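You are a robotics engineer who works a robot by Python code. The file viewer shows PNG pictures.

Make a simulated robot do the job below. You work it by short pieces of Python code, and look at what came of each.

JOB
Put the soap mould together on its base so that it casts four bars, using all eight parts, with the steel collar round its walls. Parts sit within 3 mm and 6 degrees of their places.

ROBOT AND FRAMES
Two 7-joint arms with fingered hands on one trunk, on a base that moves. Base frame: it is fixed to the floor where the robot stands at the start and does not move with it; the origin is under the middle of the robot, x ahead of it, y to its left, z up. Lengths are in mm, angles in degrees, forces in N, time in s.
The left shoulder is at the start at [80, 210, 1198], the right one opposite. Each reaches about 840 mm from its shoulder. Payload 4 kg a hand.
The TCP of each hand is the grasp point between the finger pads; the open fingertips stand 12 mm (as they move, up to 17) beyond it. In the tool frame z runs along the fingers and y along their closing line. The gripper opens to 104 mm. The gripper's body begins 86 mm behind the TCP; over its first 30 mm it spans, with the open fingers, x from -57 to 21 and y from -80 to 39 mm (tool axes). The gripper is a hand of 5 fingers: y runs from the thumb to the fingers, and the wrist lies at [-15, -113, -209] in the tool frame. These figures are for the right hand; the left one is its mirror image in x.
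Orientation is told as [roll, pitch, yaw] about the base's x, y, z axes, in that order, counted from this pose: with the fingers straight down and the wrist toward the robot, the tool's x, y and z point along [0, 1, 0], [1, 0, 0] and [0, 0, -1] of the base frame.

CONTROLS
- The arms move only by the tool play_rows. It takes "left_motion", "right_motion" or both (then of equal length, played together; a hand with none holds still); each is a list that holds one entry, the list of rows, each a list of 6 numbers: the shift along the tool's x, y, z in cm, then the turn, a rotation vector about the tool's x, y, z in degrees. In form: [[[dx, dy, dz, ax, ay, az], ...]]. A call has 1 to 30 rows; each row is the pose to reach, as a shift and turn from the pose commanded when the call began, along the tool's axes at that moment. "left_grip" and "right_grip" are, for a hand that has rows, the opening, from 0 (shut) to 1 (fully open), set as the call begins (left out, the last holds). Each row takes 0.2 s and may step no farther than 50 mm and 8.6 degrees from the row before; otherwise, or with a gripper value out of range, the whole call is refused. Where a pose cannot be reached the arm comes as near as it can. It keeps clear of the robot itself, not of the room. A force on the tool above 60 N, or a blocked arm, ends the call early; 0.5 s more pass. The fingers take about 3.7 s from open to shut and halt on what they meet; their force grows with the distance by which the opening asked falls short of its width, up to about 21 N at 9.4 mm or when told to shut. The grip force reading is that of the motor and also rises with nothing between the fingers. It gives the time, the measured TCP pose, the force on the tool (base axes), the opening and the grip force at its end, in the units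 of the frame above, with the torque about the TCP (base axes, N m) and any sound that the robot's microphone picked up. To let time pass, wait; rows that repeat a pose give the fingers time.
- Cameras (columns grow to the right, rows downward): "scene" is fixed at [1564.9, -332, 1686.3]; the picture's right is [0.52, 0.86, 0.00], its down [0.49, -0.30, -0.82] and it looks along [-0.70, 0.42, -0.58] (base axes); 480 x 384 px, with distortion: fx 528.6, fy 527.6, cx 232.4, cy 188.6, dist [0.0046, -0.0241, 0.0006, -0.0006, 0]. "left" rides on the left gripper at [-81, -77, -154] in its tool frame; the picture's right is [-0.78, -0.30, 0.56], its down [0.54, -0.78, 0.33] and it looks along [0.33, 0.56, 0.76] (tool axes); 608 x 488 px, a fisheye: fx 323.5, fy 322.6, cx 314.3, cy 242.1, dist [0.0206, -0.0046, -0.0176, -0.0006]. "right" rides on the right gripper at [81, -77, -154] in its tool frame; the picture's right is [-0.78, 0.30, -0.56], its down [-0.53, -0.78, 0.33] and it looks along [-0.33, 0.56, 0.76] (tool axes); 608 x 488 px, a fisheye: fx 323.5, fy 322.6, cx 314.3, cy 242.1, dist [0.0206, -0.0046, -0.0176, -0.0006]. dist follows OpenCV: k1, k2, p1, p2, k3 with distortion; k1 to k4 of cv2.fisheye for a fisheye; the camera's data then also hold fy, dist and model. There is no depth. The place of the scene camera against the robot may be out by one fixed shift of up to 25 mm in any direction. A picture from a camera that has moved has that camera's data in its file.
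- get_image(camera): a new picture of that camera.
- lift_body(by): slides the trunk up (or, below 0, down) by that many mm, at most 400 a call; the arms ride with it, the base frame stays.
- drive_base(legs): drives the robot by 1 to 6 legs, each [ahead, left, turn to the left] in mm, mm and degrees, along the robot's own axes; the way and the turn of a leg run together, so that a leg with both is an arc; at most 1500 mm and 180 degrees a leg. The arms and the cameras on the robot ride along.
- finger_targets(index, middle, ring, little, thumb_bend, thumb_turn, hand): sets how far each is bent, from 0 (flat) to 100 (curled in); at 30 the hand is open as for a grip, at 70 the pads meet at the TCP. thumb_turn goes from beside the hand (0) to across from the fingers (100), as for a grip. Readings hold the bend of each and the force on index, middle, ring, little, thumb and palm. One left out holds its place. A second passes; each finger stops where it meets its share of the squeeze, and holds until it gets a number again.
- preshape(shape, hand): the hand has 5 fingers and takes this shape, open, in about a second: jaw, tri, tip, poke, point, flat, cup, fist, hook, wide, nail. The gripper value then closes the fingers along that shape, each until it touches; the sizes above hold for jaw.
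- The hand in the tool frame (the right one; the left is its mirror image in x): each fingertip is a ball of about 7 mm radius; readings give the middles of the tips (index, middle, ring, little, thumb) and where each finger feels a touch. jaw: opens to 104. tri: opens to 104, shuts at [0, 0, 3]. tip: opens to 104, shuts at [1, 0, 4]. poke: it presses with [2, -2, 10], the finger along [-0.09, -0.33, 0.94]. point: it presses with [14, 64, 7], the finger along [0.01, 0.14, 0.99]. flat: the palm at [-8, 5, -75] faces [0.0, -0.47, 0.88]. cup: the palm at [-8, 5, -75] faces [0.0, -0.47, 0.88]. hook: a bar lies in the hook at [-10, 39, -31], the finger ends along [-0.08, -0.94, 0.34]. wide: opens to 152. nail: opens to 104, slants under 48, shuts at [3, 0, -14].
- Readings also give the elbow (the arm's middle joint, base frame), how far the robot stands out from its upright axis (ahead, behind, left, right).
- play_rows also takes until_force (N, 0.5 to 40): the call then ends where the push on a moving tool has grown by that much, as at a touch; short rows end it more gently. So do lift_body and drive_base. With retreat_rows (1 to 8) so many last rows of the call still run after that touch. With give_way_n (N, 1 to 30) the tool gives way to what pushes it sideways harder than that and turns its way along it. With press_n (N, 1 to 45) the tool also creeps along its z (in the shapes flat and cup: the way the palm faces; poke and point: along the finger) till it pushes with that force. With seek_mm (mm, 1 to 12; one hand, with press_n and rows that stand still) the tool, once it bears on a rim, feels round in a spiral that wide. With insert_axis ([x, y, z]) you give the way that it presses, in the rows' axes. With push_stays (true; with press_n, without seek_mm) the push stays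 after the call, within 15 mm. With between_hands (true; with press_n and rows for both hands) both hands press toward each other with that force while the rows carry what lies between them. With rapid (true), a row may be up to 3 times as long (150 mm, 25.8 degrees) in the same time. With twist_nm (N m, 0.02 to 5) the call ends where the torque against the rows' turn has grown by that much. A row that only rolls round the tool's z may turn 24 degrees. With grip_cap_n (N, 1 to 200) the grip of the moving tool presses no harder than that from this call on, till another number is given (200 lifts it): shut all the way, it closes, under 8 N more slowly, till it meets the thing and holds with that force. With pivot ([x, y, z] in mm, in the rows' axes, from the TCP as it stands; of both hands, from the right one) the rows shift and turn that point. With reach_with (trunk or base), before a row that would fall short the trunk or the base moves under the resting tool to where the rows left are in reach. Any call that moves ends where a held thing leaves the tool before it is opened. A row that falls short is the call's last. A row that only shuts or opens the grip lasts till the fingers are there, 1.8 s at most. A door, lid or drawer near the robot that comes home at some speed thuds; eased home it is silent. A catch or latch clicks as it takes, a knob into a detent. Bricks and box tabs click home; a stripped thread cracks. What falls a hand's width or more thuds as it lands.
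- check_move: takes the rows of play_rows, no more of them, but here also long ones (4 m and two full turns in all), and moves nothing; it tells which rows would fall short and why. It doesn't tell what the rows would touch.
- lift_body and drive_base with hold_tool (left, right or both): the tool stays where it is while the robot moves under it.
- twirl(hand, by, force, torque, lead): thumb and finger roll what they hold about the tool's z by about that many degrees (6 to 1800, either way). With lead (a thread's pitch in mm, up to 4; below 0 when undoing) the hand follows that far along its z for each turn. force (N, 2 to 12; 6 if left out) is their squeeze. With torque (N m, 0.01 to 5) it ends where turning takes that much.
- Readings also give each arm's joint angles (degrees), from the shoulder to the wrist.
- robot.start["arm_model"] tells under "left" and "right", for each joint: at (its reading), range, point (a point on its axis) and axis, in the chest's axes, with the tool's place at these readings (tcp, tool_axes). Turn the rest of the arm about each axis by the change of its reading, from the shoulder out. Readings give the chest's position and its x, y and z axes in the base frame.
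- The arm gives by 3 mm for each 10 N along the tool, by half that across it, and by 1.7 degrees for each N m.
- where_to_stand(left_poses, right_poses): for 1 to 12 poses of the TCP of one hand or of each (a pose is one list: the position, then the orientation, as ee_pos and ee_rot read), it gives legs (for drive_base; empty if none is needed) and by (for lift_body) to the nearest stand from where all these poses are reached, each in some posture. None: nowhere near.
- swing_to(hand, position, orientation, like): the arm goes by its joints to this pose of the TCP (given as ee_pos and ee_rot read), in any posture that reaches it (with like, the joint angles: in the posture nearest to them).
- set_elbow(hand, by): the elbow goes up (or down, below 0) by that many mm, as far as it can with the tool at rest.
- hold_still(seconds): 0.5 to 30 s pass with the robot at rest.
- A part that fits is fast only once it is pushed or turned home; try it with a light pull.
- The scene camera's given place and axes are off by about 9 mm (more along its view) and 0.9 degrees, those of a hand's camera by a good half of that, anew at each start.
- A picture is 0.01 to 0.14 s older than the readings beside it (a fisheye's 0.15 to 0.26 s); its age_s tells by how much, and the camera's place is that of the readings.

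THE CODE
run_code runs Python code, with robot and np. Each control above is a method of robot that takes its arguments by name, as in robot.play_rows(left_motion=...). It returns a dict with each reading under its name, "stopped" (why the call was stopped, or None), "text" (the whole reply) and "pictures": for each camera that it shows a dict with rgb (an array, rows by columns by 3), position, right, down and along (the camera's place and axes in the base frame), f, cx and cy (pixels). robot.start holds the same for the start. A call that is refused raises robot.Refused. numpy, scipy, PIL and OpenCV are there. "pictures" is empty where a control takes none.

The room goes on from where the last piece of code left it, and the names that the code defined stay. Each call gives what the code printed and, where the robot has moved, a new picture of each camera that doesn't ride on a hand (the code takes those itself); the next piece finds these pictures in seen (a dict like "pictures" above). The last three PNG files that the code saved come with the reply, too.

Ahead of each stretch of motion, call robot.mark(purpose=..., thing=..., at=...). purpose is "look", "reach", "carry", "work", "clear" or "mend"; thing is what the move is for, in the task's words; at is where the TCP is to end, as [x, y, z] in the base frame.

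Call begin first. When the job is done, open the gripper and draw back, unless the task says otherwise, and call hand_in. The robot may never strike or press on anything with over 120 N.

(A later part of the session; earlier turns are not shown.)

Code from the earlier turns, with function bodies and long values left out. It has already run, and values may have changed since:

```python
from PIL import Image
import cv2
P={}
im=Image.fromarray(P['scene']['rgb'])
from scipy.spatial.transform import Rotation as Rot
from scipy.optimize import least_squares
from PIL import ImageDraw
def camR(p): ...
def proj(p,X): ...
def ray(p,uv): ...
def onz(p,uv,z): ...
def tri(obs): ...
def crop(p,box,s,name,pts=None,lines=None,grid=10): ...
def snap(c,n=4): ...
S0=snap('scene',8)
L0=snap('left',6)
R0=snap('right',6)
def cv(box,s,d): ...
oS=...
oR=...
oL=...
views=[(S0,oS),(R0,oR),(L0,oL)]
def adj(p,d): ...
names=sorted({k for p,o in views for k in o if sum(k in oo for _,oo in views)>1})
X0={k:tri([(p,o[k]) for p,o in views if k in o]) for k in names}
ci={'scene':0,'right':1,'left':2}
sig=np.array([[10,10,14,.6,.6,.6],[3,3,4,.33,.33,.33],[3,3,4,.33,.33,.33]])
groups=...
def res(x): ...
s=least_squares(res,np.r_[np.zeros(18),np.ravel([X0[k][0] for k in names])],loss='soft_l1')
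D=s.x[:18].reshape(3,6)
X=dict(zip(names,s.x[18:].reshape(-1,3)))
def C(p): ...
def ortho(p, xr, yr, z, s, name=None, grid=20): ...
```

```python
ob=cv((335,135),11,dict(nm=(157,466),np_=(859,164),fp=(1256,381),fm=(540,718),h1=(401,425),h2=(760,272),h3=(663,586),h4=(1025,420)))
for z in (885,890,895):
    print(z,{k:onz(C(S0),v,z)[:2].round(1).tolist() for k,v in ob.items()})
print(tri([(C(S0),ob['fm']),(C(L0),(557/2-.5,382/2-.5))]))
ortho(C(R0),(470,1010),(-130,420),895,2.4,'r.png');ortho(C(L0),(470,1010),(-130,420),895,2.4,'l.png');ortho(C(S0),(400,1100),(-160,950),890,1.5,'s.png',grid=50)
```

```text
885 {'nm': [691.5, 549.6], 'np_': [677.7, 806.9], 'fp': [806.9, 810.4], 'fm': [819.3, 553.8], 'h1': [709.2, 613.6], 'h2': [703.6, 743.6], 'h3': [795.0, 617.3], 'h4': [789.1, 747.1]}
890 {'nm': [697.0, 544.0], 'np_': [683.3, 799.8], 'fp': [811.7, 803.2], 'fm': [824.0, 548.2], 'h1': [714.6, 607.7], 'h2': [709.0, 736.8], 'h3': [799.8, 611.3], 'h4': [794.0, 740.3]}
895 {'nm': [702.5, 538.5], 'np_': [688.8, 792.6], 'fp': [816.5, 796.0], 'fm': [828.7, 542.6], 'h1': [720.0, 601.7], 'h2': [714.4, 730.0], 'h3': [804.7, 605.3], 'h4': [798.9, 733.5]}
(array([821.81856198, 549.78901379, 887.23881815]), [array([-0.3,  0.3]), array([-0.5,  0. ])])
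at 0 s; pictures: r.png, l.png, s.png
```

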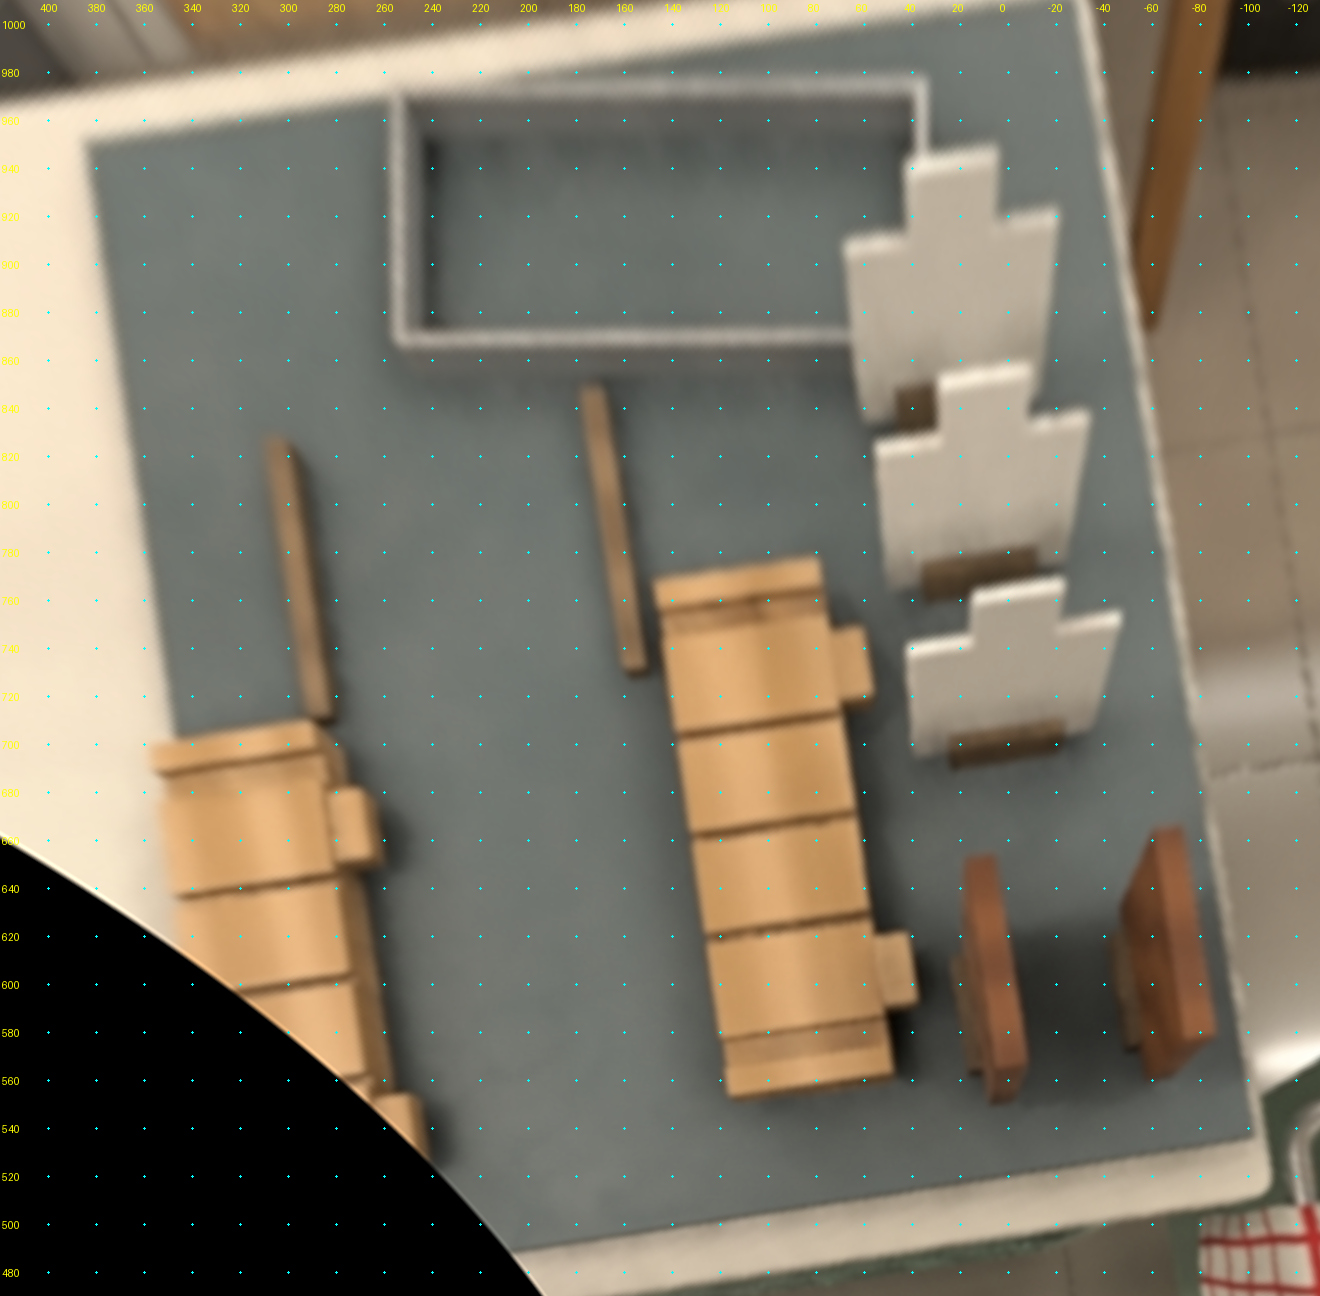

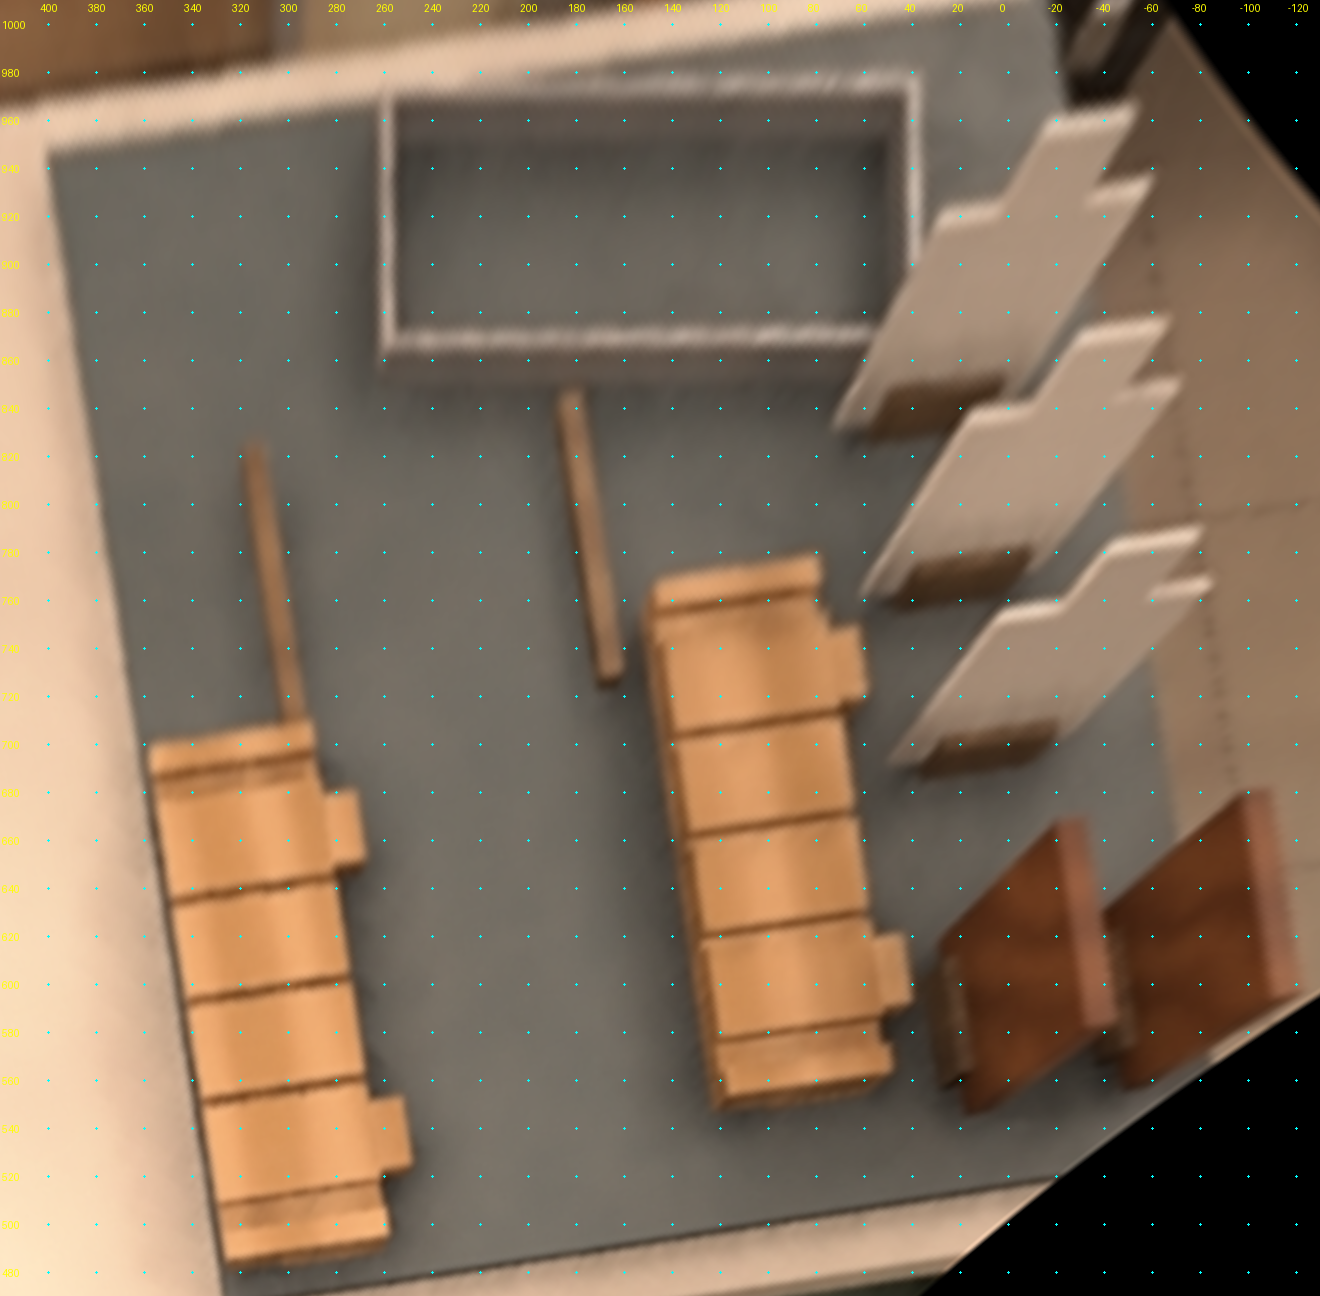

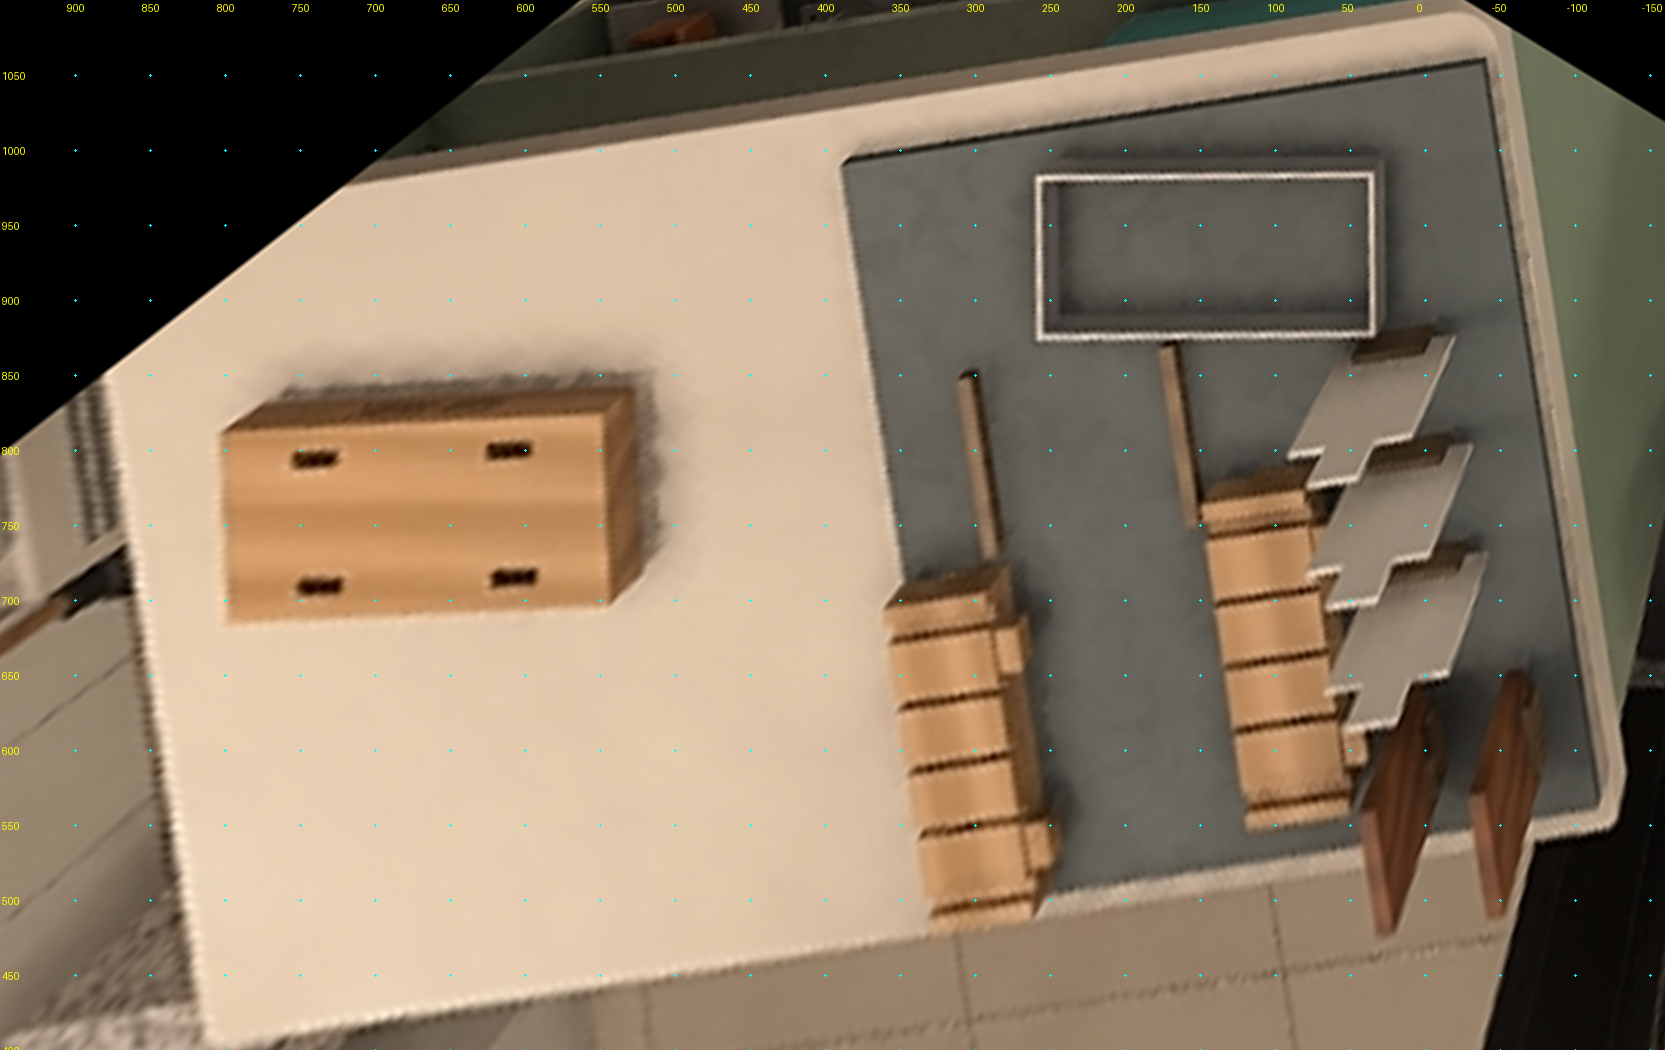

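```python
def plane(p,O,U,V,ur,vr,s,name=None,grid=10):
    us=np.arange(ur[0],ur[1],1/s); vs=np.arange(vr[1],vr[0],-1/s)
    G=np.array(O)+us[None,:,None]*np.array(U)+vs[:,None,None]*np.array(V)
    uv=proj(p,G.reshape(-1,3)).reshape(len(vs),len(us),2).astype(np.float32)
    im=Image.fromarray(cv2.remap(p['rgb'],uv[...,0],uv[...,1],cv2.INTER_CUBIC)); dr=ImageDraw.Draw(im)
    if grid:
        for u in range(int(np.ceil(ur[0]/grid))*grid,int(ur[1]),grid):
            dr.text(((u-ur[0])*s-6,2),str(u),fill='yellow')
            for v in range(int(np.ceil(vr[0]/grid))*grid,int(vr[1]),grid):
                a,b=(u-ur[0])*s,(vr[1]-v)*s; dr.ellipse([a-1,b-1,a+1,b+1],fill='cyan')
        for v in range(int(np.ceil(vr[0]/grid))*grid,int(vr[1]),grid): dr.text((2,(vr[1]-v)*s-5),str(v),fill='yellow')
    if name: im.save(name)
    return im
def tile(ims,name,cols=2):
    w=max(i.width for i in ims);h=max(i.height for i in ims); n=len(ims)
    T=Image.new('RGB',(w*cols,h*((n+cols-1)//cols)))
    for k,i in enumerate(ims): T.paste(i,((k%cols)*w,(k//cols)*h))
    T.save(name)
a=np.radians(8.4); mu=np.array([np.cos(a),np.sin(a),0]); mv=np.array([-np.sin(a),np.cos(a),0]); ez=np.array([0,0,1.])
S0=snap('scene',20)
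ims=[plane(C(S0),X['Bfm'],mv,ez,(-25,90),(-40,20),7),plane(C(S0),X['Afm'],mv,ez,(-25,90),(-40,20),7),
plane(C(L0),X['Bnm'],mv,ez,(-25,90),(-40,20),7),plane(C(L0),X['Anm'],mv,ez,(-25,90),(-40,20),7)]
tile(ims,'a.png')
ims=[plane(C(S0),X['Bnm'],mu,ez,(-20,240),(-40,20),6),plane(C(R0),X['Bnm'],mu,ez,(-20,240),(-40,20),6),plane(C(L0),X['Anp'],mu,ez,(-20,240),(-40,20),6)]
tile(ims,'b.png',1)
tile([ortho(C(R0),(-100,700),(-500,500),200,.8,grid=100),ortho(C(L0),(-100,700),(-500,500),200,.8,grid=100),ortho(C(S0),(-300,500),(-500,500),200,.8,grid=100)],'c.png')
for k in names:
    if k[0] in 'AB': print(k,tri([(C(p),o[k]) for p,o in views if k in o])[0].round(1))
```

```text
Afm [777.1  79.2 895.4]
Afp [767.2 147.1 896.1]
Anm [563.6  48.4 895.1]
Anp [553.4 117.1 893.8]
Bfm [709.8 290.3 894.4]
Bfp [699.7 357.2 894.3]
Bnm [495.1 257.9 895.7]
Bnp [485.  325.7 894.7]
at 0 s; pictures: a.png, b.png, c.png
```

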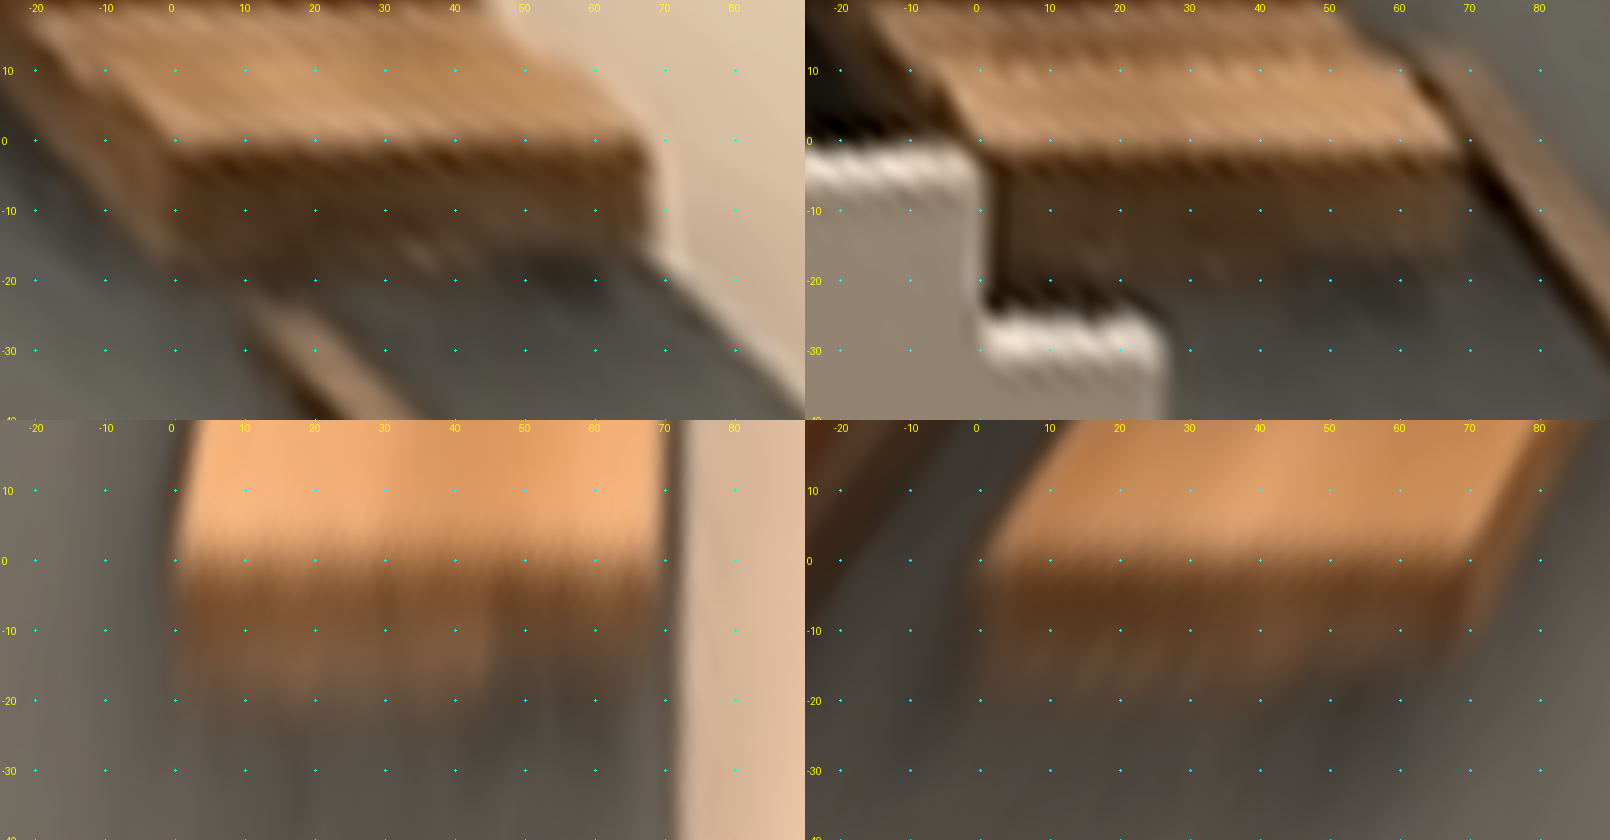

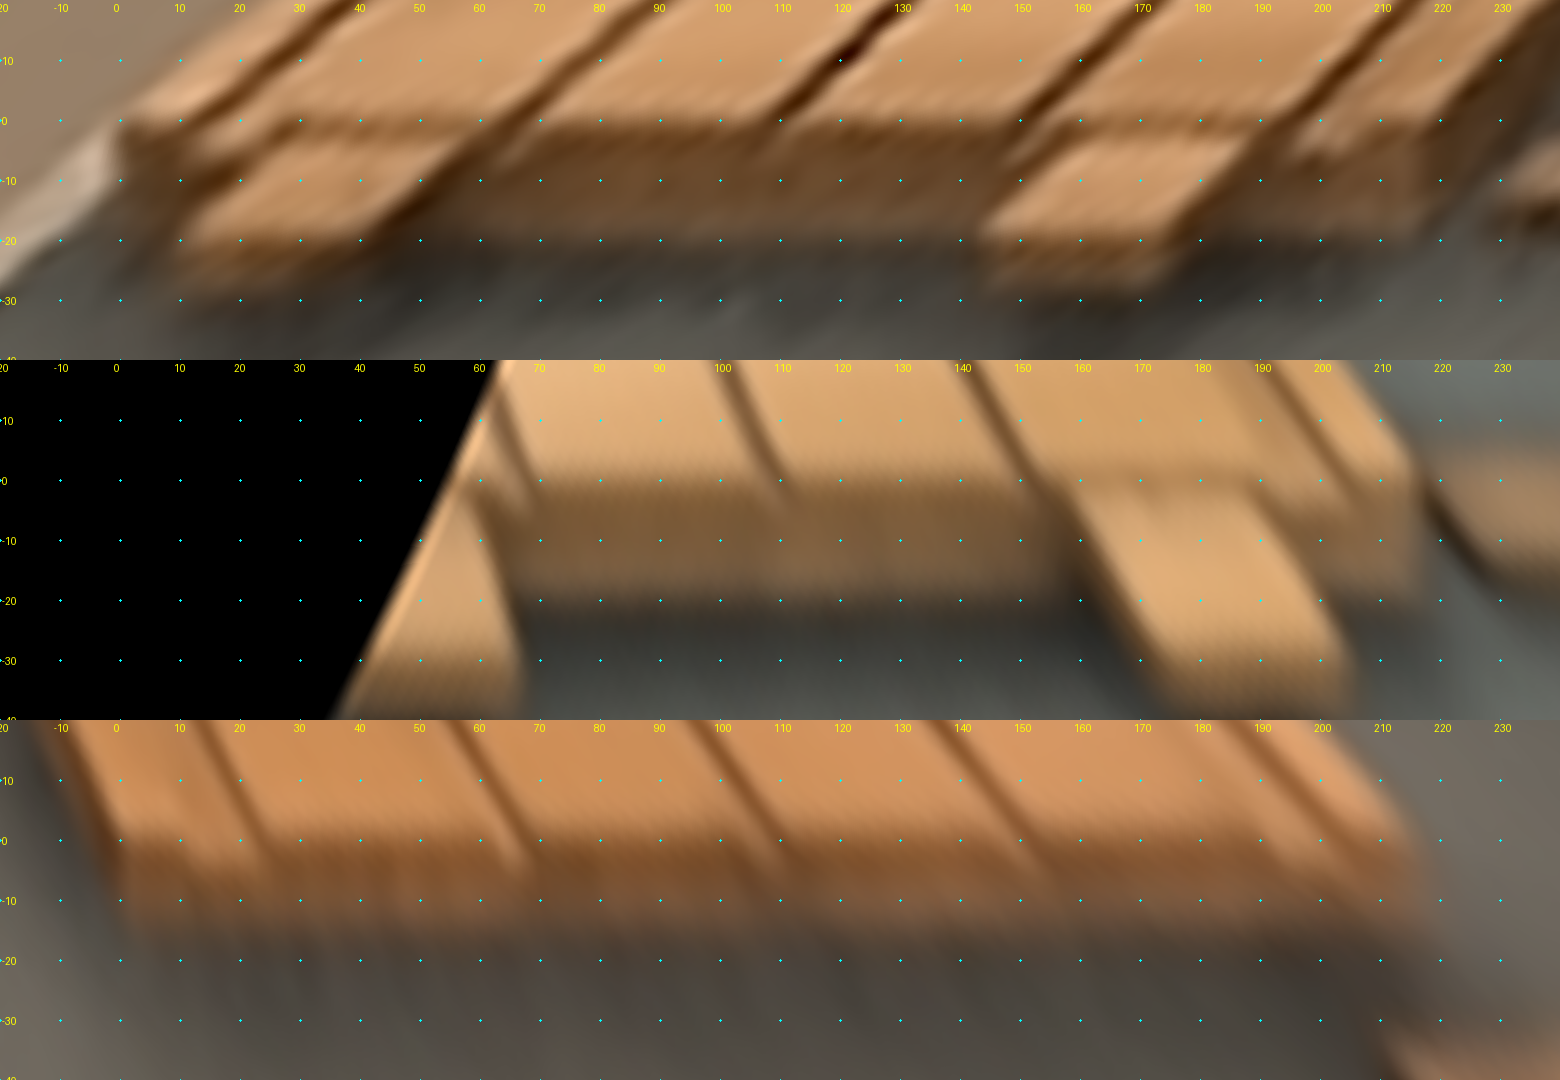

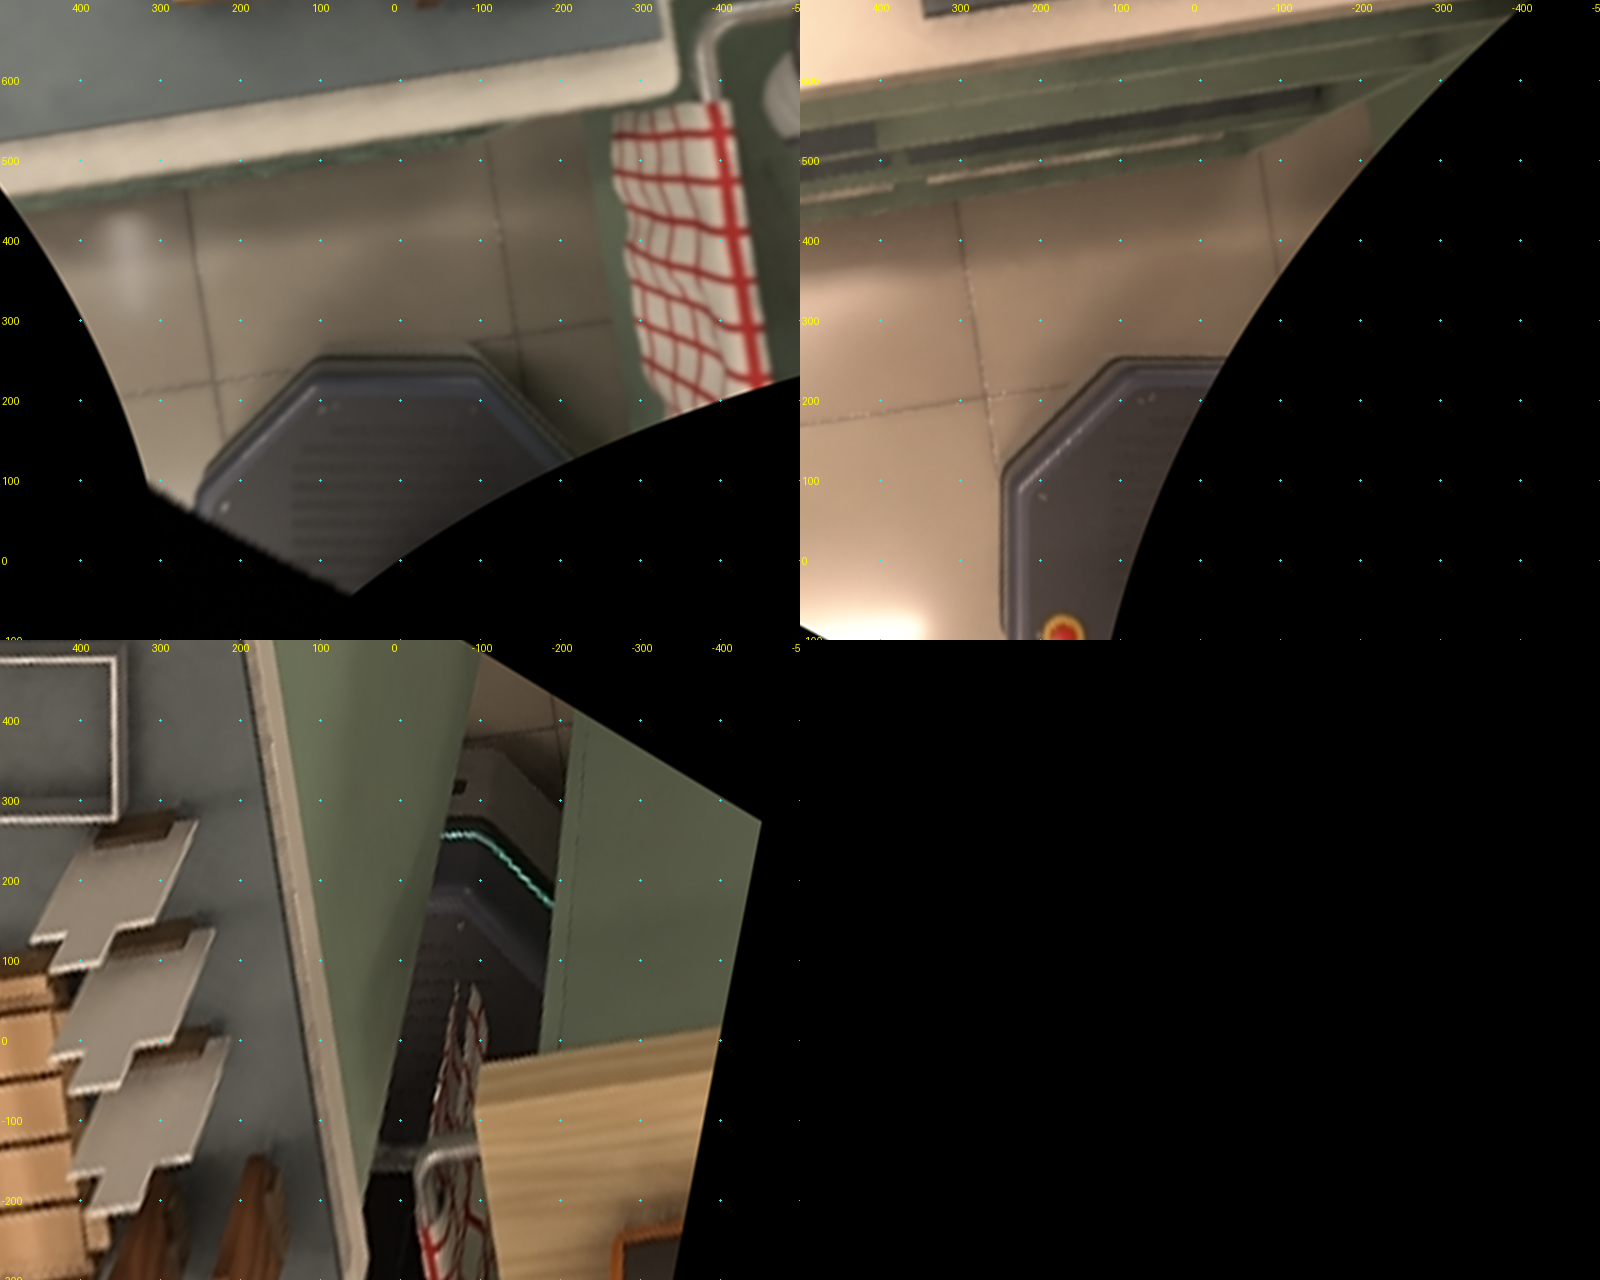

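```python
AM=robot.start['arm_model']
Rb=np.array([[0,1,0],[1,0,0],[0,0,-1.]]).T
def rpy2R(r): return Rot.from_euler('xyz',r,degrees=True).as_matrix()@Rb
def R2rpy(R): return Rot.from_matrix(R@Rb.T).as_euler('xyz',degrees=True)
def rot(ax,deg):
    ax=np.array(ax,float); ax=ax/np.linalg.norm(ax); t=np.radians(deg); K=np.array([[0,-ax[2],ax[1]],[ax[2],0,-ax[0]],[-ax[1],ax[0],0]])
    return np.eye(3)+np.sin(t)*K+(1-np.cos(t))*K@K
def yawR(y): return rpy2R([0,0,y])
def fk(h,q):
    m=AM[h]; R=np.eye(3); t=np.zeros(3); pts=[];axs=[]
    for i in range(7):
        p=np.array(m['point'][i]); pts.append(R@p+t); axs.append(R@np.array(m['axis'][i])); Ri=rot(m['axis'][i],q[i]-m['at'][i])
        t=t+R@(p-Ri@p); R=R@Ri
    return R@np.array(m['tcp'])+t,R@np.array(m['tool_axes']).T,np.array(pts),np.array(axs)
def ik(h,p,R,st,q0,w=.02):
    Rc=rot(ez,st[2]); c=np.array([st[0],st[1],st[3]])+Rc@np.array([4,0,0]); pl=Rc.T@(p-c); Rl=Rc.T@R
    rg=np.array(AM[h]['range']); mid=rg.mean(1); hw=(rg[:,1]-rg[:,0])/2; q=np.clip(np.array(q0,float),rg[:,0]+1,rg[:,1]-1)
    for it in range(120):
        t,Rt,pts,axs=fk(h,q); e=np.r_[(pl-t)/200,Rot.from_matrix(Rl@Rt.T).as_rotvec()]
        J=np.vstack([np.cross(axs,t-pts).T/200,axs.T]); Jp=J.T@np.linalg.inv(J@J.T+.002*np.eye(6))
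        g=-((q-mid)/hw)**5*.15*(it<100)
        dq=np.degrees(Jp@e+(np.eye(7)-Jp@J)@g); dq*=min(1,10/max(1e-9,np.abs(dq).max())); q=np.clip(q+dq,rg[:,0],rg[:,1])
        if np.abs(dq).max()<.1: break
    t,Rt,pts,axs=fk(h,q)
    return q,np.linalg.norm(t-pl),np.degrees(Rot.from_matrix(Rl@Rt.T).magnitude()),Rc@pts[3]+c,np.linalg.norm(pts[5]-pts[1])
for h in AM:
    t,Rt,pts,axs=fk(h,AM[h]['at']); print(h,'wrist in tool',Rt.T@(pts[5]-t), Rt.T@axs[6])
    print([(e,round(np.linalg.norm(np.diff(fk(h,[0,0,0,e,0,0,0])[2][[1,5]],axis=0)))) for e in (2,10,20,30,40,60)])
def UV(u,v,z): return mu*u+mv*v+ez*z
keys={'pickA':('right',UV(707,0,889),yawR(98.4)),'far':('left',np.array([795,680,945]),yawR(2.5)),'pickB':('left',UV(664,217,889),yawR(-82)),
'near':('right',np.array([710,675,945]),yawR(2.5)),'e1':('right',np.array([605,5,930]),yawR(98.4)),'e2':('right',np.array([615,-60,930]),yawR(98.4)),
'E1':('right',np.array([756,586,945]),yawR(92.5)),'E2':('right',np.array([748,766,945]),yawR(92.5)),'d1':('right',np.array([710,1,957]),yawR(8.4)),'d3':('right',np.array([856,24,957]),yawR(8.4)),
'col':('right',np.array([929,146,880]),yawR(1)),'COL':('right',np.array([752,676,940]),yawR(2.5))}
def ev(st,ks=keys):
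    print('stand',np.round(st))
    for k,(h,p,R) in ks.items():
        q,e,ea,el,d=ik(h,p,R,st,AM[h]['at']); print(f'{k:6s}{h[0]}',q.round(0),round(e),round(ea),'elbow',el.round(0),'d',round(d))
for v,hd in ((380,8.4),(330,35),(280,55)):
    c=UV(180,v,0); ev([c[0],c[1],hd,1260])
print(onz(C(S0),(45/4+80-.5,400/4+130-.5),869)@mu, onz(C(R0),(100,333),869)@mu)
```

```text
left wrist in tool [  14.9952  -113.45952 -209.2672 ] [-2.6780000e-05 -6.0182750e-01 -7.9857314e-01]
[(2, 599), (10, 594), (20, 584), (30, 569), (40, 550), (60, 500)]
right wrist in tool [ -15.00236 -113.43668 -209.19464] [4.9010000e-05 6.0183503e-01 7.9868278e-01]
[(2, 599), (10, 594), (20, 584), (30, 569), (40, 550), (60, 500)]
stand [ 123.  402.    8. 1260.]
pickA r [  40.   59.  -30.   33.   59. -103. -111.] 0 0 elbow [ 439.   67. 1089.] d 564
far   l [ 22.  64. -61.  51.  42. -58.  18.] 0 0 elbow [ 393.  770. 1122.] d 524
pickB l [ -6.  58. -66.  53.  76. -60. -45.] 0 0 elbow [ 422.  649. 1096.] d 518
near  r [-44.  72.  11.  16. -40. -64.  55.] 0 0 elbow [ 400.  428. 1147.] d 588
e1    r [  72.   70.  -80.   52.  103.  -99. -110.] 0 0 elbow [ 340.  -56. 1155.] d 522
e2    r [  64.   70.  -62.   29.   86. -108. -124.] 0 0 elbow [ 378.  -36. 1150.] d 570
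E1    r [-16.  86.  20.   2.  17. -62. -78.] 106 14 elbow [ 503.  333. 1221.] d 599
E2    r [-23. 101.  23.   2.  13. -43. -68.] 350 42 elbow [ 483.  367. 1302.] d 599
d1    r [ 16.  46.  41.  77.   1. -91. -54.] 0 0 elbow [ 438.  190. 1040.] d 445
d3    r [ 21.  66.  34.  34.  -6. -67. -44.] 0 0 elbow [ 497.  156. 1123.] d 562
col   r [ 18.  79.  25.   2. -20. -32. -10.] 112 13 elbow [ 521.  163. 1184.] d 599
COL   r [-39.  85.   8.   2. -41. -52.  62.] 108 13 elbow [ 434.  425. 1217.] d 599
stand [ 130.  353.   35. 1260.]
pickA r [  91.   52.  -58.   60.   78. -103. -102.] 0 0 elbow [ 434.   27. 1067.] d 501
far   l [-30.  86. -47.   2.  64. -39. -23.] 147 18 elbow [ 373.  611. 1225.] d 599
pickB l [-44.  68. -48.  16.  80. -65. -73.] 0 0 elbow [ 350.  544. 1138.] d 589
near  r [-36.  56.  34.  51. -53. -74.  44.] 0 0 elbow [ 385.  456. 1079.] d 523
e1    r [ 107.   53.  -57.   68.   78. -115. -110.] 25 3 elbow [ 374.   -0. 1070.] d 474
e2    r [ 107.   66.  -68.   50.   89. -111. -122.] 13 2 elbow [ 384.  -38. 1131.] d 528
E1    r [  1.  55.  13.  48.  23. -87. -66.] 0 0 elbow [ 510.  359. 1072.] d 532
E2    r [ -4.  90.  24.   2.   9. -50. -62.] 169 21 elbow [ 544.  422. 1240.] d 599
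d1    r [  41.   42.   53.   91.    0. -101.  -65.] 0 0 elbow [ 510.  222. 1029.] d 392
d3    r [ 42.  56.  46.  61.  -8. -82. -54.] 0 0 elbow [ 559.  212. 1081.] d 497
col   r [ 30.  53.  42.  47. -15. -58. -30.] 0 0 elbow [ 546.  260. 1068.] d 535
COL   r [-25.  59.  20.  41. -44. -72.  47.] 0 0 elbow [ 435.  444. 1089.] d 549
stand [ 137.  303.   55. 1260.]
pickA r [ 107.   41.  -34.   66.   57. -115. -108.] 12 2 elbow [ 462.   97. 1022.] d 480
far   l [-51.  96. -42.   2.  76. -36. -49.] 344 42 elbow [ 312.  522. 1275.] d 599
pickB l [ -69.   83.  -45.    2.   90.  -69. -101.] 167 25 elbow [ 304.  429. 1211.] d 599
near  r [-28.  52.  47.  65. -59. -74.  38.] 0 0 elbow [ 370.  478. 1067.] d 484
e1    r [ 107.   41.  -18.   74.   48. -115. -121.] 135 20 elbow [ 464.  101. 1020.] d 457
e2    r [ 107.   52.   -8.   53.   32. -115. -138.] 104 18 elbow [ 492.   71. 1058.] d 519
E1    r [ 20.  46.  13.  64.  24. -94. -63.] 0 0 elbow [ 519.  369. 1037.] d 487
E2    r [  6.  72.  27.  18.   5. -66. -59.] 0 0 elbow [ 534.  464. 1149.] d 587
d1    r [  65.   42.   56.   94.    1. -106.  -71.] 0 0 elbow [ 548.  231. 1028.] d 381
d3    r [ 57.  60.  64.  68. -18. -85. -67.] 0 0 elbow [ 614.  256. 1104.] d 475
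col   r [ 45.  49.  52.  59. -15. -63. -38.] 0 0 elbow [ 571.  301. 1055.] d 504
COL   r [-19.  54.  41.  57. -56. -72.  39.] 0 0 elbow [ 409.  478. 1073.] d 508
499.5471584451082 494.84138532739297
at 0 s; pictures: none, as the robot has not moved
```

```python
print('machine foot',onz(C(S0),(272,122),0).round(),onz(C(S0),(300,135),0).round(),'bucket',onz(C(S0),(260,92),0).round(),'cooler',onz(C(L0),(225,458),900).round(),onz(C(L0),(225,458),400).round())
print('table corner',onz(C(L0),(235,442),869).round())
def T4(p,R):
    T=np.eye(4);T[:3,:3]=R;T[:3,3]=p;return T
inv=np.linalg.inv
def tr(x=0,y=0,z=0): return T4([x,y,z],np.eye(3))
def up(T,z): return tr(0,0,z)@T
LAST=dict(robot.start); CMD={}
def meas(h,r=None):
    r=r or LAST; return T4(r[h+'_ee_pos'],rpy2R(r[h+'_ee_rot']))
def sync():
    for h in('left','right'): CMD[h]=meas(h)
sync()
def lerp(A,B,t):
    return T4(A[:3,3]*(1-t)+B[:3,3]*t,A[:3,:3]@Rot.from_rotvec(Rot.from_matrix(A[:3,:3].T@B[:3,:3]).as_rotvec()*t).as_matrix())
def dist(A,B): return np.linalg.norm(A[:3,3]-B[:3,3]),np.degrees(Rot.from_matrix(A[:3,:3].T@B[:3,:3]).magnitude())
def dense(W,blend=60):
    out=[W[0]];cur=W[0]
    for i in range(1,len(W)):
        if i==len(W)-1: out+=[lerp(cur,W[i],t) for t in np.linspace(0,1,21)[1:]]
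        else:
            A=lerp(W[i],W[i-1],min(.5,blend/max(dist(W[i],W[i-1])[0],1e-6)));B=lerp(W[i],W[i+1],min(.5,blend/max(dist(W[i],W[i+1])[0],1e-6)))
            out+=[lerp(cur,A,t) for t in np.linspace(0,1,21)[1:]]
            out+=[lerp(lerp(A,W[i],t),lerp(W[i],B,t),t) for t in np.linspace(0,1,21)[1:]];cur=B
    return out
def arclen(Ds,v,w): return np.r_[0,np.cumsum([max(d[0]/v,d[1]/w,1e-9) for d in (dist(a,b) for a,b in zip(Ds,Ds[1:]))])]
def sample(Ds,s,n):
    k=np.arange(n); wt=np.minimum(1,np.minimum(k+1,n-k)/3); c=np.cumsum(wt)/wt.sum()*s[-1]; out=[]
    for x in c:
        i=min(max(np.searchsorted(s,x),1),len(s)-1); out.append(lerp(Ds[i-1],Ds[i],min(1,(x-s[i-1])/(s[i]-s[i-1]))))
    return out
def torows(T0,Ts):
    return [[*(M[:3,3]/10).tolist(),*np.degrees(Rot.from_matrix(M[:3,:3]).as_rotvec()).tolist()] for M in (inv(T0)@T for T in Ts)]
def plan(paths,v=40,w=7,blend=60,nmin=1):
    Ds={h:dense([CMD[h]]+list(W),blend) for h,W in paths.items()}; ss={h:arclen(Ds[h],v,w) for h in Ds}
    L=max(s[-1] for s in ss.values()); n=max(nmin,int(np.ceil(L+2)) if L>2 else int(np.ceil(L*1.5)))
    return {h:sample(Ds[h],ss[h],n) for h in Ds}
def show(r,hs=('left','right')):
    print('t',r.get('time'),'stopped:',r['stopped'],{k:v for k,v in r.items() if k not in robot.start and k not in('pictures',)})
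    for h in hs: print(h,'pos',r[h+'_ee_pos'],'rot',r[h+'_ee_rot'],'F',r[h+'_wrist_force'],'M',r[h+'_torque'],'w',r[h+'_gripper_width'],'ff',r[h+'_finger forces'],'\n   tips',r[h+'_fingertips'],'\n   q',r[h+'_joint angles'],'elbow',r[h+'_elbow'])
def play(seq,grip=None,quiet=False,**kw):
    global LAST
    a={h+'_motion':[torows(CMD[h],Ts)] for h,Ts in seq.items()}
    for h,g in (grip or {}).items(): a[h+'_grip']=float(g)
    r=robot.play_rows(**a,**kw); LAST=r
    for h,Ts in seq.items():
        d=dist(Ts[-1],meas(h))
        if r['stopped'] or d[0]>5 or d[1]>2 or 'press_n' in kw or 'give_way_n' in kw:
            CMD[h]=meas(h); print('resync',h,np.round(d,1))
        else: CMD[h]=Ts[-1]
    if not quiet: show(r,list(seq))
    return r
def move(paths,v=40,w=7,blend=60,nmin=1,**kw): return play(plan(paths,v,w,blend,nmin),**kw)
def check(paths,**kw):
    seq=plan(paths,**kw); r=robot.check_move(**{h+'_motion':[torows(CMD[h],Ts)] for h,Ts in seq.items()}); print(len(list(seq.values())[0]),'rows:',r['text']); return r
def mark(p,t,T): robot.mark(purpose=p,thing=t,at=[float(round(x,1)) for x in (T[:3,3] if np.ndim(T)==2 else T)])
def fmt(T): return (T[:3,3].round(1).tolist(),R2rpy(T[:3,:3]).round(1).tolist())
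def fmo(T): return (T[:3,3].round(1).tolist(),Rot.from_matrix(T[:3,:3]).as_euler('xyz',degrees=True).round(2).tolist())
def tool(p,y,z): return T4(p,np.array([np.cross(y,z),y,z],float).T)
G1=tool([35,34.5,-1],[0,1,0],[0,0,-1]); G2=tool([-12,56,-7.5],[0,0,-1],[0,-1,0])
c=UV(180,340,0); st1=[c[0],c[1],8.4,1260]
ks={k:keys[k] for k in('pickA','far','pickB')}
for yw in(8,-25,-45):
  for ph in(50,70):
    W=T4([600,370,1060],rot(ez,yw)@rot([1,0,0],ph))
    for h,G in(('right',G1),('left',G2)): T=W@G; ks[f'{yw},{ph}{h[0]} ']=(h,T[:3,3],T[:3,:3])
ev(st1,ks)
```

```text
machine foot [-1077.  1545.    -0.] [-829. 1596.    0.] bucket [-1532.  1746.     0.] cooler [340. 843. 900.] [ 351. 1453.  400.]
table corner [369. 837. 869.]
stand [ 128.  363.    8. 1260.]
pickA r [  42.   56.  -40.   42.   68. -100. -103.] 0 0 elbow [ 432.   23. 1078.] d 545
far   l [ 26.  64. -59.  51.  44. -58.  12.] 0 0 elbow [ 387.  744. 1119.] d 526
pickB l [  2.  55. -67.  60.  75. -62. -46.] 0 0 elbow [ 414.  641. 1084.] d 499
8,50r r [ 22.  39. -23.  73. 102. -89. -70.] 0 0 elbow [ 407.  116. 1015.] d 457
8,50l l [ 17. 100. -86.  87. 101. -91. 160.] 0 0 elbow [ 435.  727. 1313.] d 409
8,70r r [ 13.  33.  -6.  65. 111. -95. -81.] 0 0 elbow [386. 152. 998.] d 486
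8,70l l [  -2.  109.  -98.   72.  105. -104.  161.] 0 0 elbow [ 457.  634. 1361.] d 463
-25,50r r [-11.  18.  25. 103.  70. -77. -59.] 0 0 elbow [308. 198. 969.] d 341
-25,50l l [ 14.  97. -85.  74.  98. -96. 118.] 0 0 elbow [ 447.  710. 1296.] d 456
-25,70r r [-28.  12.  46.  96.  95. -73. -80.] 0 0 elbow [272. 207. 964.] d 372
-25,70l l [   2.  105.  -92.   75.   92. -103.  128.] 0 0 elbow [ 459.  652. 1340.] d 453
-45,50r r [-30.   5.  36. 117.  55. -54. -47.] 0 0 elbow [241. 181. 960.] d 279
-45,50l l [  8.  96. -85.  64.  97. -97.  93.] 0 0 elbow [ 458.  685. 1293.] d 488
-45,70r r [-33.  -7.  35. 110. 103. -37. -89.] 0 0 elbow [194. 141. 964.] d 313
-45,70l l [   4.  103.  -89.   75.   86. -100.  107.] 0 0 elbow [ 460.  660. 1327.] d 451
at 0 s; pictures: none, as the robot has not moved
```

```python
VIEWS={'S0':S0,'R0':R0,'L0':L0}
mark('reach','first side wall',UV(707,0,894))
r=robot.drive_base(legs=[[154,350,8.6]]); LAST=r; show(r); print(r['robot x, y, heading'],r['chest position'])
if not r['stopped']:
    r=robot.lift_body(by=80); LAST=r; show(r); print(r['text'])
sync()
VIEWS['R1']=snap('right');VIEWS['L1']=snap('left')
for k in('R1','L1'): print({a:b for a,b in VIEWS[k].items() if a in('position','right','down','along')})
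crop(VIEWS['R1'],(0,0,608,488),2,'r.png',grid=50);crop(VIEWS['L1'],(0,0,608,488),2,'l.png',grid=50)
```

```text
t 2.9 stopped: None {}
left pos [471.3, 811.0, 1180.2] rot [-0.2, 0.2, 8.4] F [-0.4, 0.3, -0.3] M [-0.03, -0.01, 0.02] w 103.5 ff [0.0, 0.1, 0.1, 0.0, 0.0, 0.1] 
   tips [[-5.7, 58.3, 2.9], [10.9, 58.9, 3.7], [27.6, 60.5, 0.6], [43.5, 57.7, -19.1], [-0.1, -58.6, 1.6]] 
   q [71.2, 80.3, -30.0, 101.9, 74.5, -115.4, 13.8] elbow [219.3, 869.1, 1132.6]
right pos [681.2, 386.2, 1127.1] rot [-0.2, 0.2, 8.4] F [-0.2, 0.9, 0.9] M [0.0, 0.04, -0.02] w 103.6 ff [0.0, 0.0, 0.0, 0.0, 0.0, 0.1] 
   tips [[6.3, 58.9, 2.7], [-11.9, 59.2, 4.0], [-28.1, 59.4, 0.5], [-42.6, 56.6, -19.2], [0.0, -59.0, 2.7]] 
   q [-31.8, 67.5, 14.3, 87.6, -29.1, -114.4, 0.2] elbow [439.5, 342.6, 1067.2]
[130.4, 362.0, 8.5] [129.4, 364.0, 1198.2]
t 4.5 stopped: None {}
left pos [472.0, 809.6, 1258.8] rot [-0.1, 0.2, 8.4] F [-0.1, -0.1, 0.2] M [-0.01, 0.02, 0.04] w 103.5 ff [0.0, 0.1, 0.0, 0.1, 0.1, 0.0] 
   tips [[-5.7, 58.3, 2.9], [10.9, 58.9, 3.7], [27.6, 60.5, 0.6], [43.5, 57.7, -19.1], [-0.1, -58.6, 1.6]] 
   q [71.3, 80.0, -30.2, 102.1, 74.4, -115.2, 13.7] elbow [219.9, 867.2, 1210.7]
right pos [681.4, 385.5, 1206.7] rot [-0.1, 0.2, 8.4] F [0.0, -0.4, -0.4] M [0.02, 0.01, -0.04] w 103.6 ff [0.0, 0.1, 0.0, 0.0, 0.0, 0.0] 
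   tips [[6.3, 58.9, 2.7], [-11.9, 59.2, 4.0], [-28.1, 59.4, 0.5], [-42.6, 56.6, -19.2], [0.0, -59.0, 2.7]] 
   q [-31.7, 67.3, 14.3, 87.7, -28.9, -114.3, 0.4] elbow [438.6, 340.5, 1142.2]
time: 4.5
left_ee_pos: [472.0, 809.6, 1258.8]
left_ee_rot: [-0.1, 0.2, 8.4]
left_wrist_force: [-0.1, -0.1, 0.2]
left_torque: [-0.01, 0.02, 0.04]
left_gripper_width: 103.5
left_finger_force: 0.1
left_shape: jaw
left_bend: [30.0, 30.0, 30.0, 30.0, 30.0, 97.0]
left_finger forces: [0.0, 0.1, 0.0, 0.1, 0.1, 0.0]
left_fingertips: [[-5.7, 58.3, 2.9], [10.9, 58.9, 3.7], [27.6, 60.5, 0.6], [43.5, 57.7, -19.1], [-0.1, -58.6, 1.6]]
left_joint angles: [71.3, 80.0, -30.2, 102.1, 74.4, -115.2, 13.7]
left_elbow: [219.9, 867.2, 1210.7]
right_ee_pos: [681.4, 385.5, 1206.7]
right_ee_rot: [-0.1, 0.2, 8.4]
right_wrist_force: [0.0, -0.4, -0.4]
right_torque: [0.02, 0.01, -0.04]
right_gripper_width: 103.6
right_finger_force: 0.1
right_shape: jaw
right_bend: [30.0, 30.0, 30.0, 30.0, 30.0, 97.0]
right_finger forces: [0.0, 0.1, 0.0, 0.0, 0.0, 0.0]
right_fingertips: [[6.3, 58.9, 2.7], [-11.9, 59.2, 4.0], [-28.1, 59.4, 0.5], [-42.6, 56.6, -19.2], [0.0, -59.0, 2.7]]
right_joint angles: [-31.7, 67.3, 14.3, 87.7, -28.9, -114.3, 0.4]
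right_elbow: [438.6, 340.5, 1142.2]
trunk travel left (down, up): [-653.0, 187.0]
robot x, y, heading: [130.4, 362.0, 8.5]
stands out: [628.0, 270.0, 559.0, 297.0]
chest position: [130.6, 360.9, 1278.8]
chest axes: [[0.9893, 0.146, -0.0024], [-0.146, 0.9893, -0.0015], [0.0022, 0.0018, 1.0]]
{'position': array([ 594.1,  454.9, 1360.7]), 'right': array([ 0.4051, -0.7234,  0.5591]), 'down': array([-0.6909, -0.6427, -0.331 ]), 'along': array([ 0.5987, -0.2522, -0.7602])}
{'position': array([ 408.2,  719.3, 1413.2]), 'right': array([-0.1801, -0.8121, -0.5551]), 'down': array([-0.8486,  0.4137, -0.3298]), 'along': array([ 0.4974,  0.4117, -0.7636])}
at 4 s; pictures: scene, r.png, l.png
```

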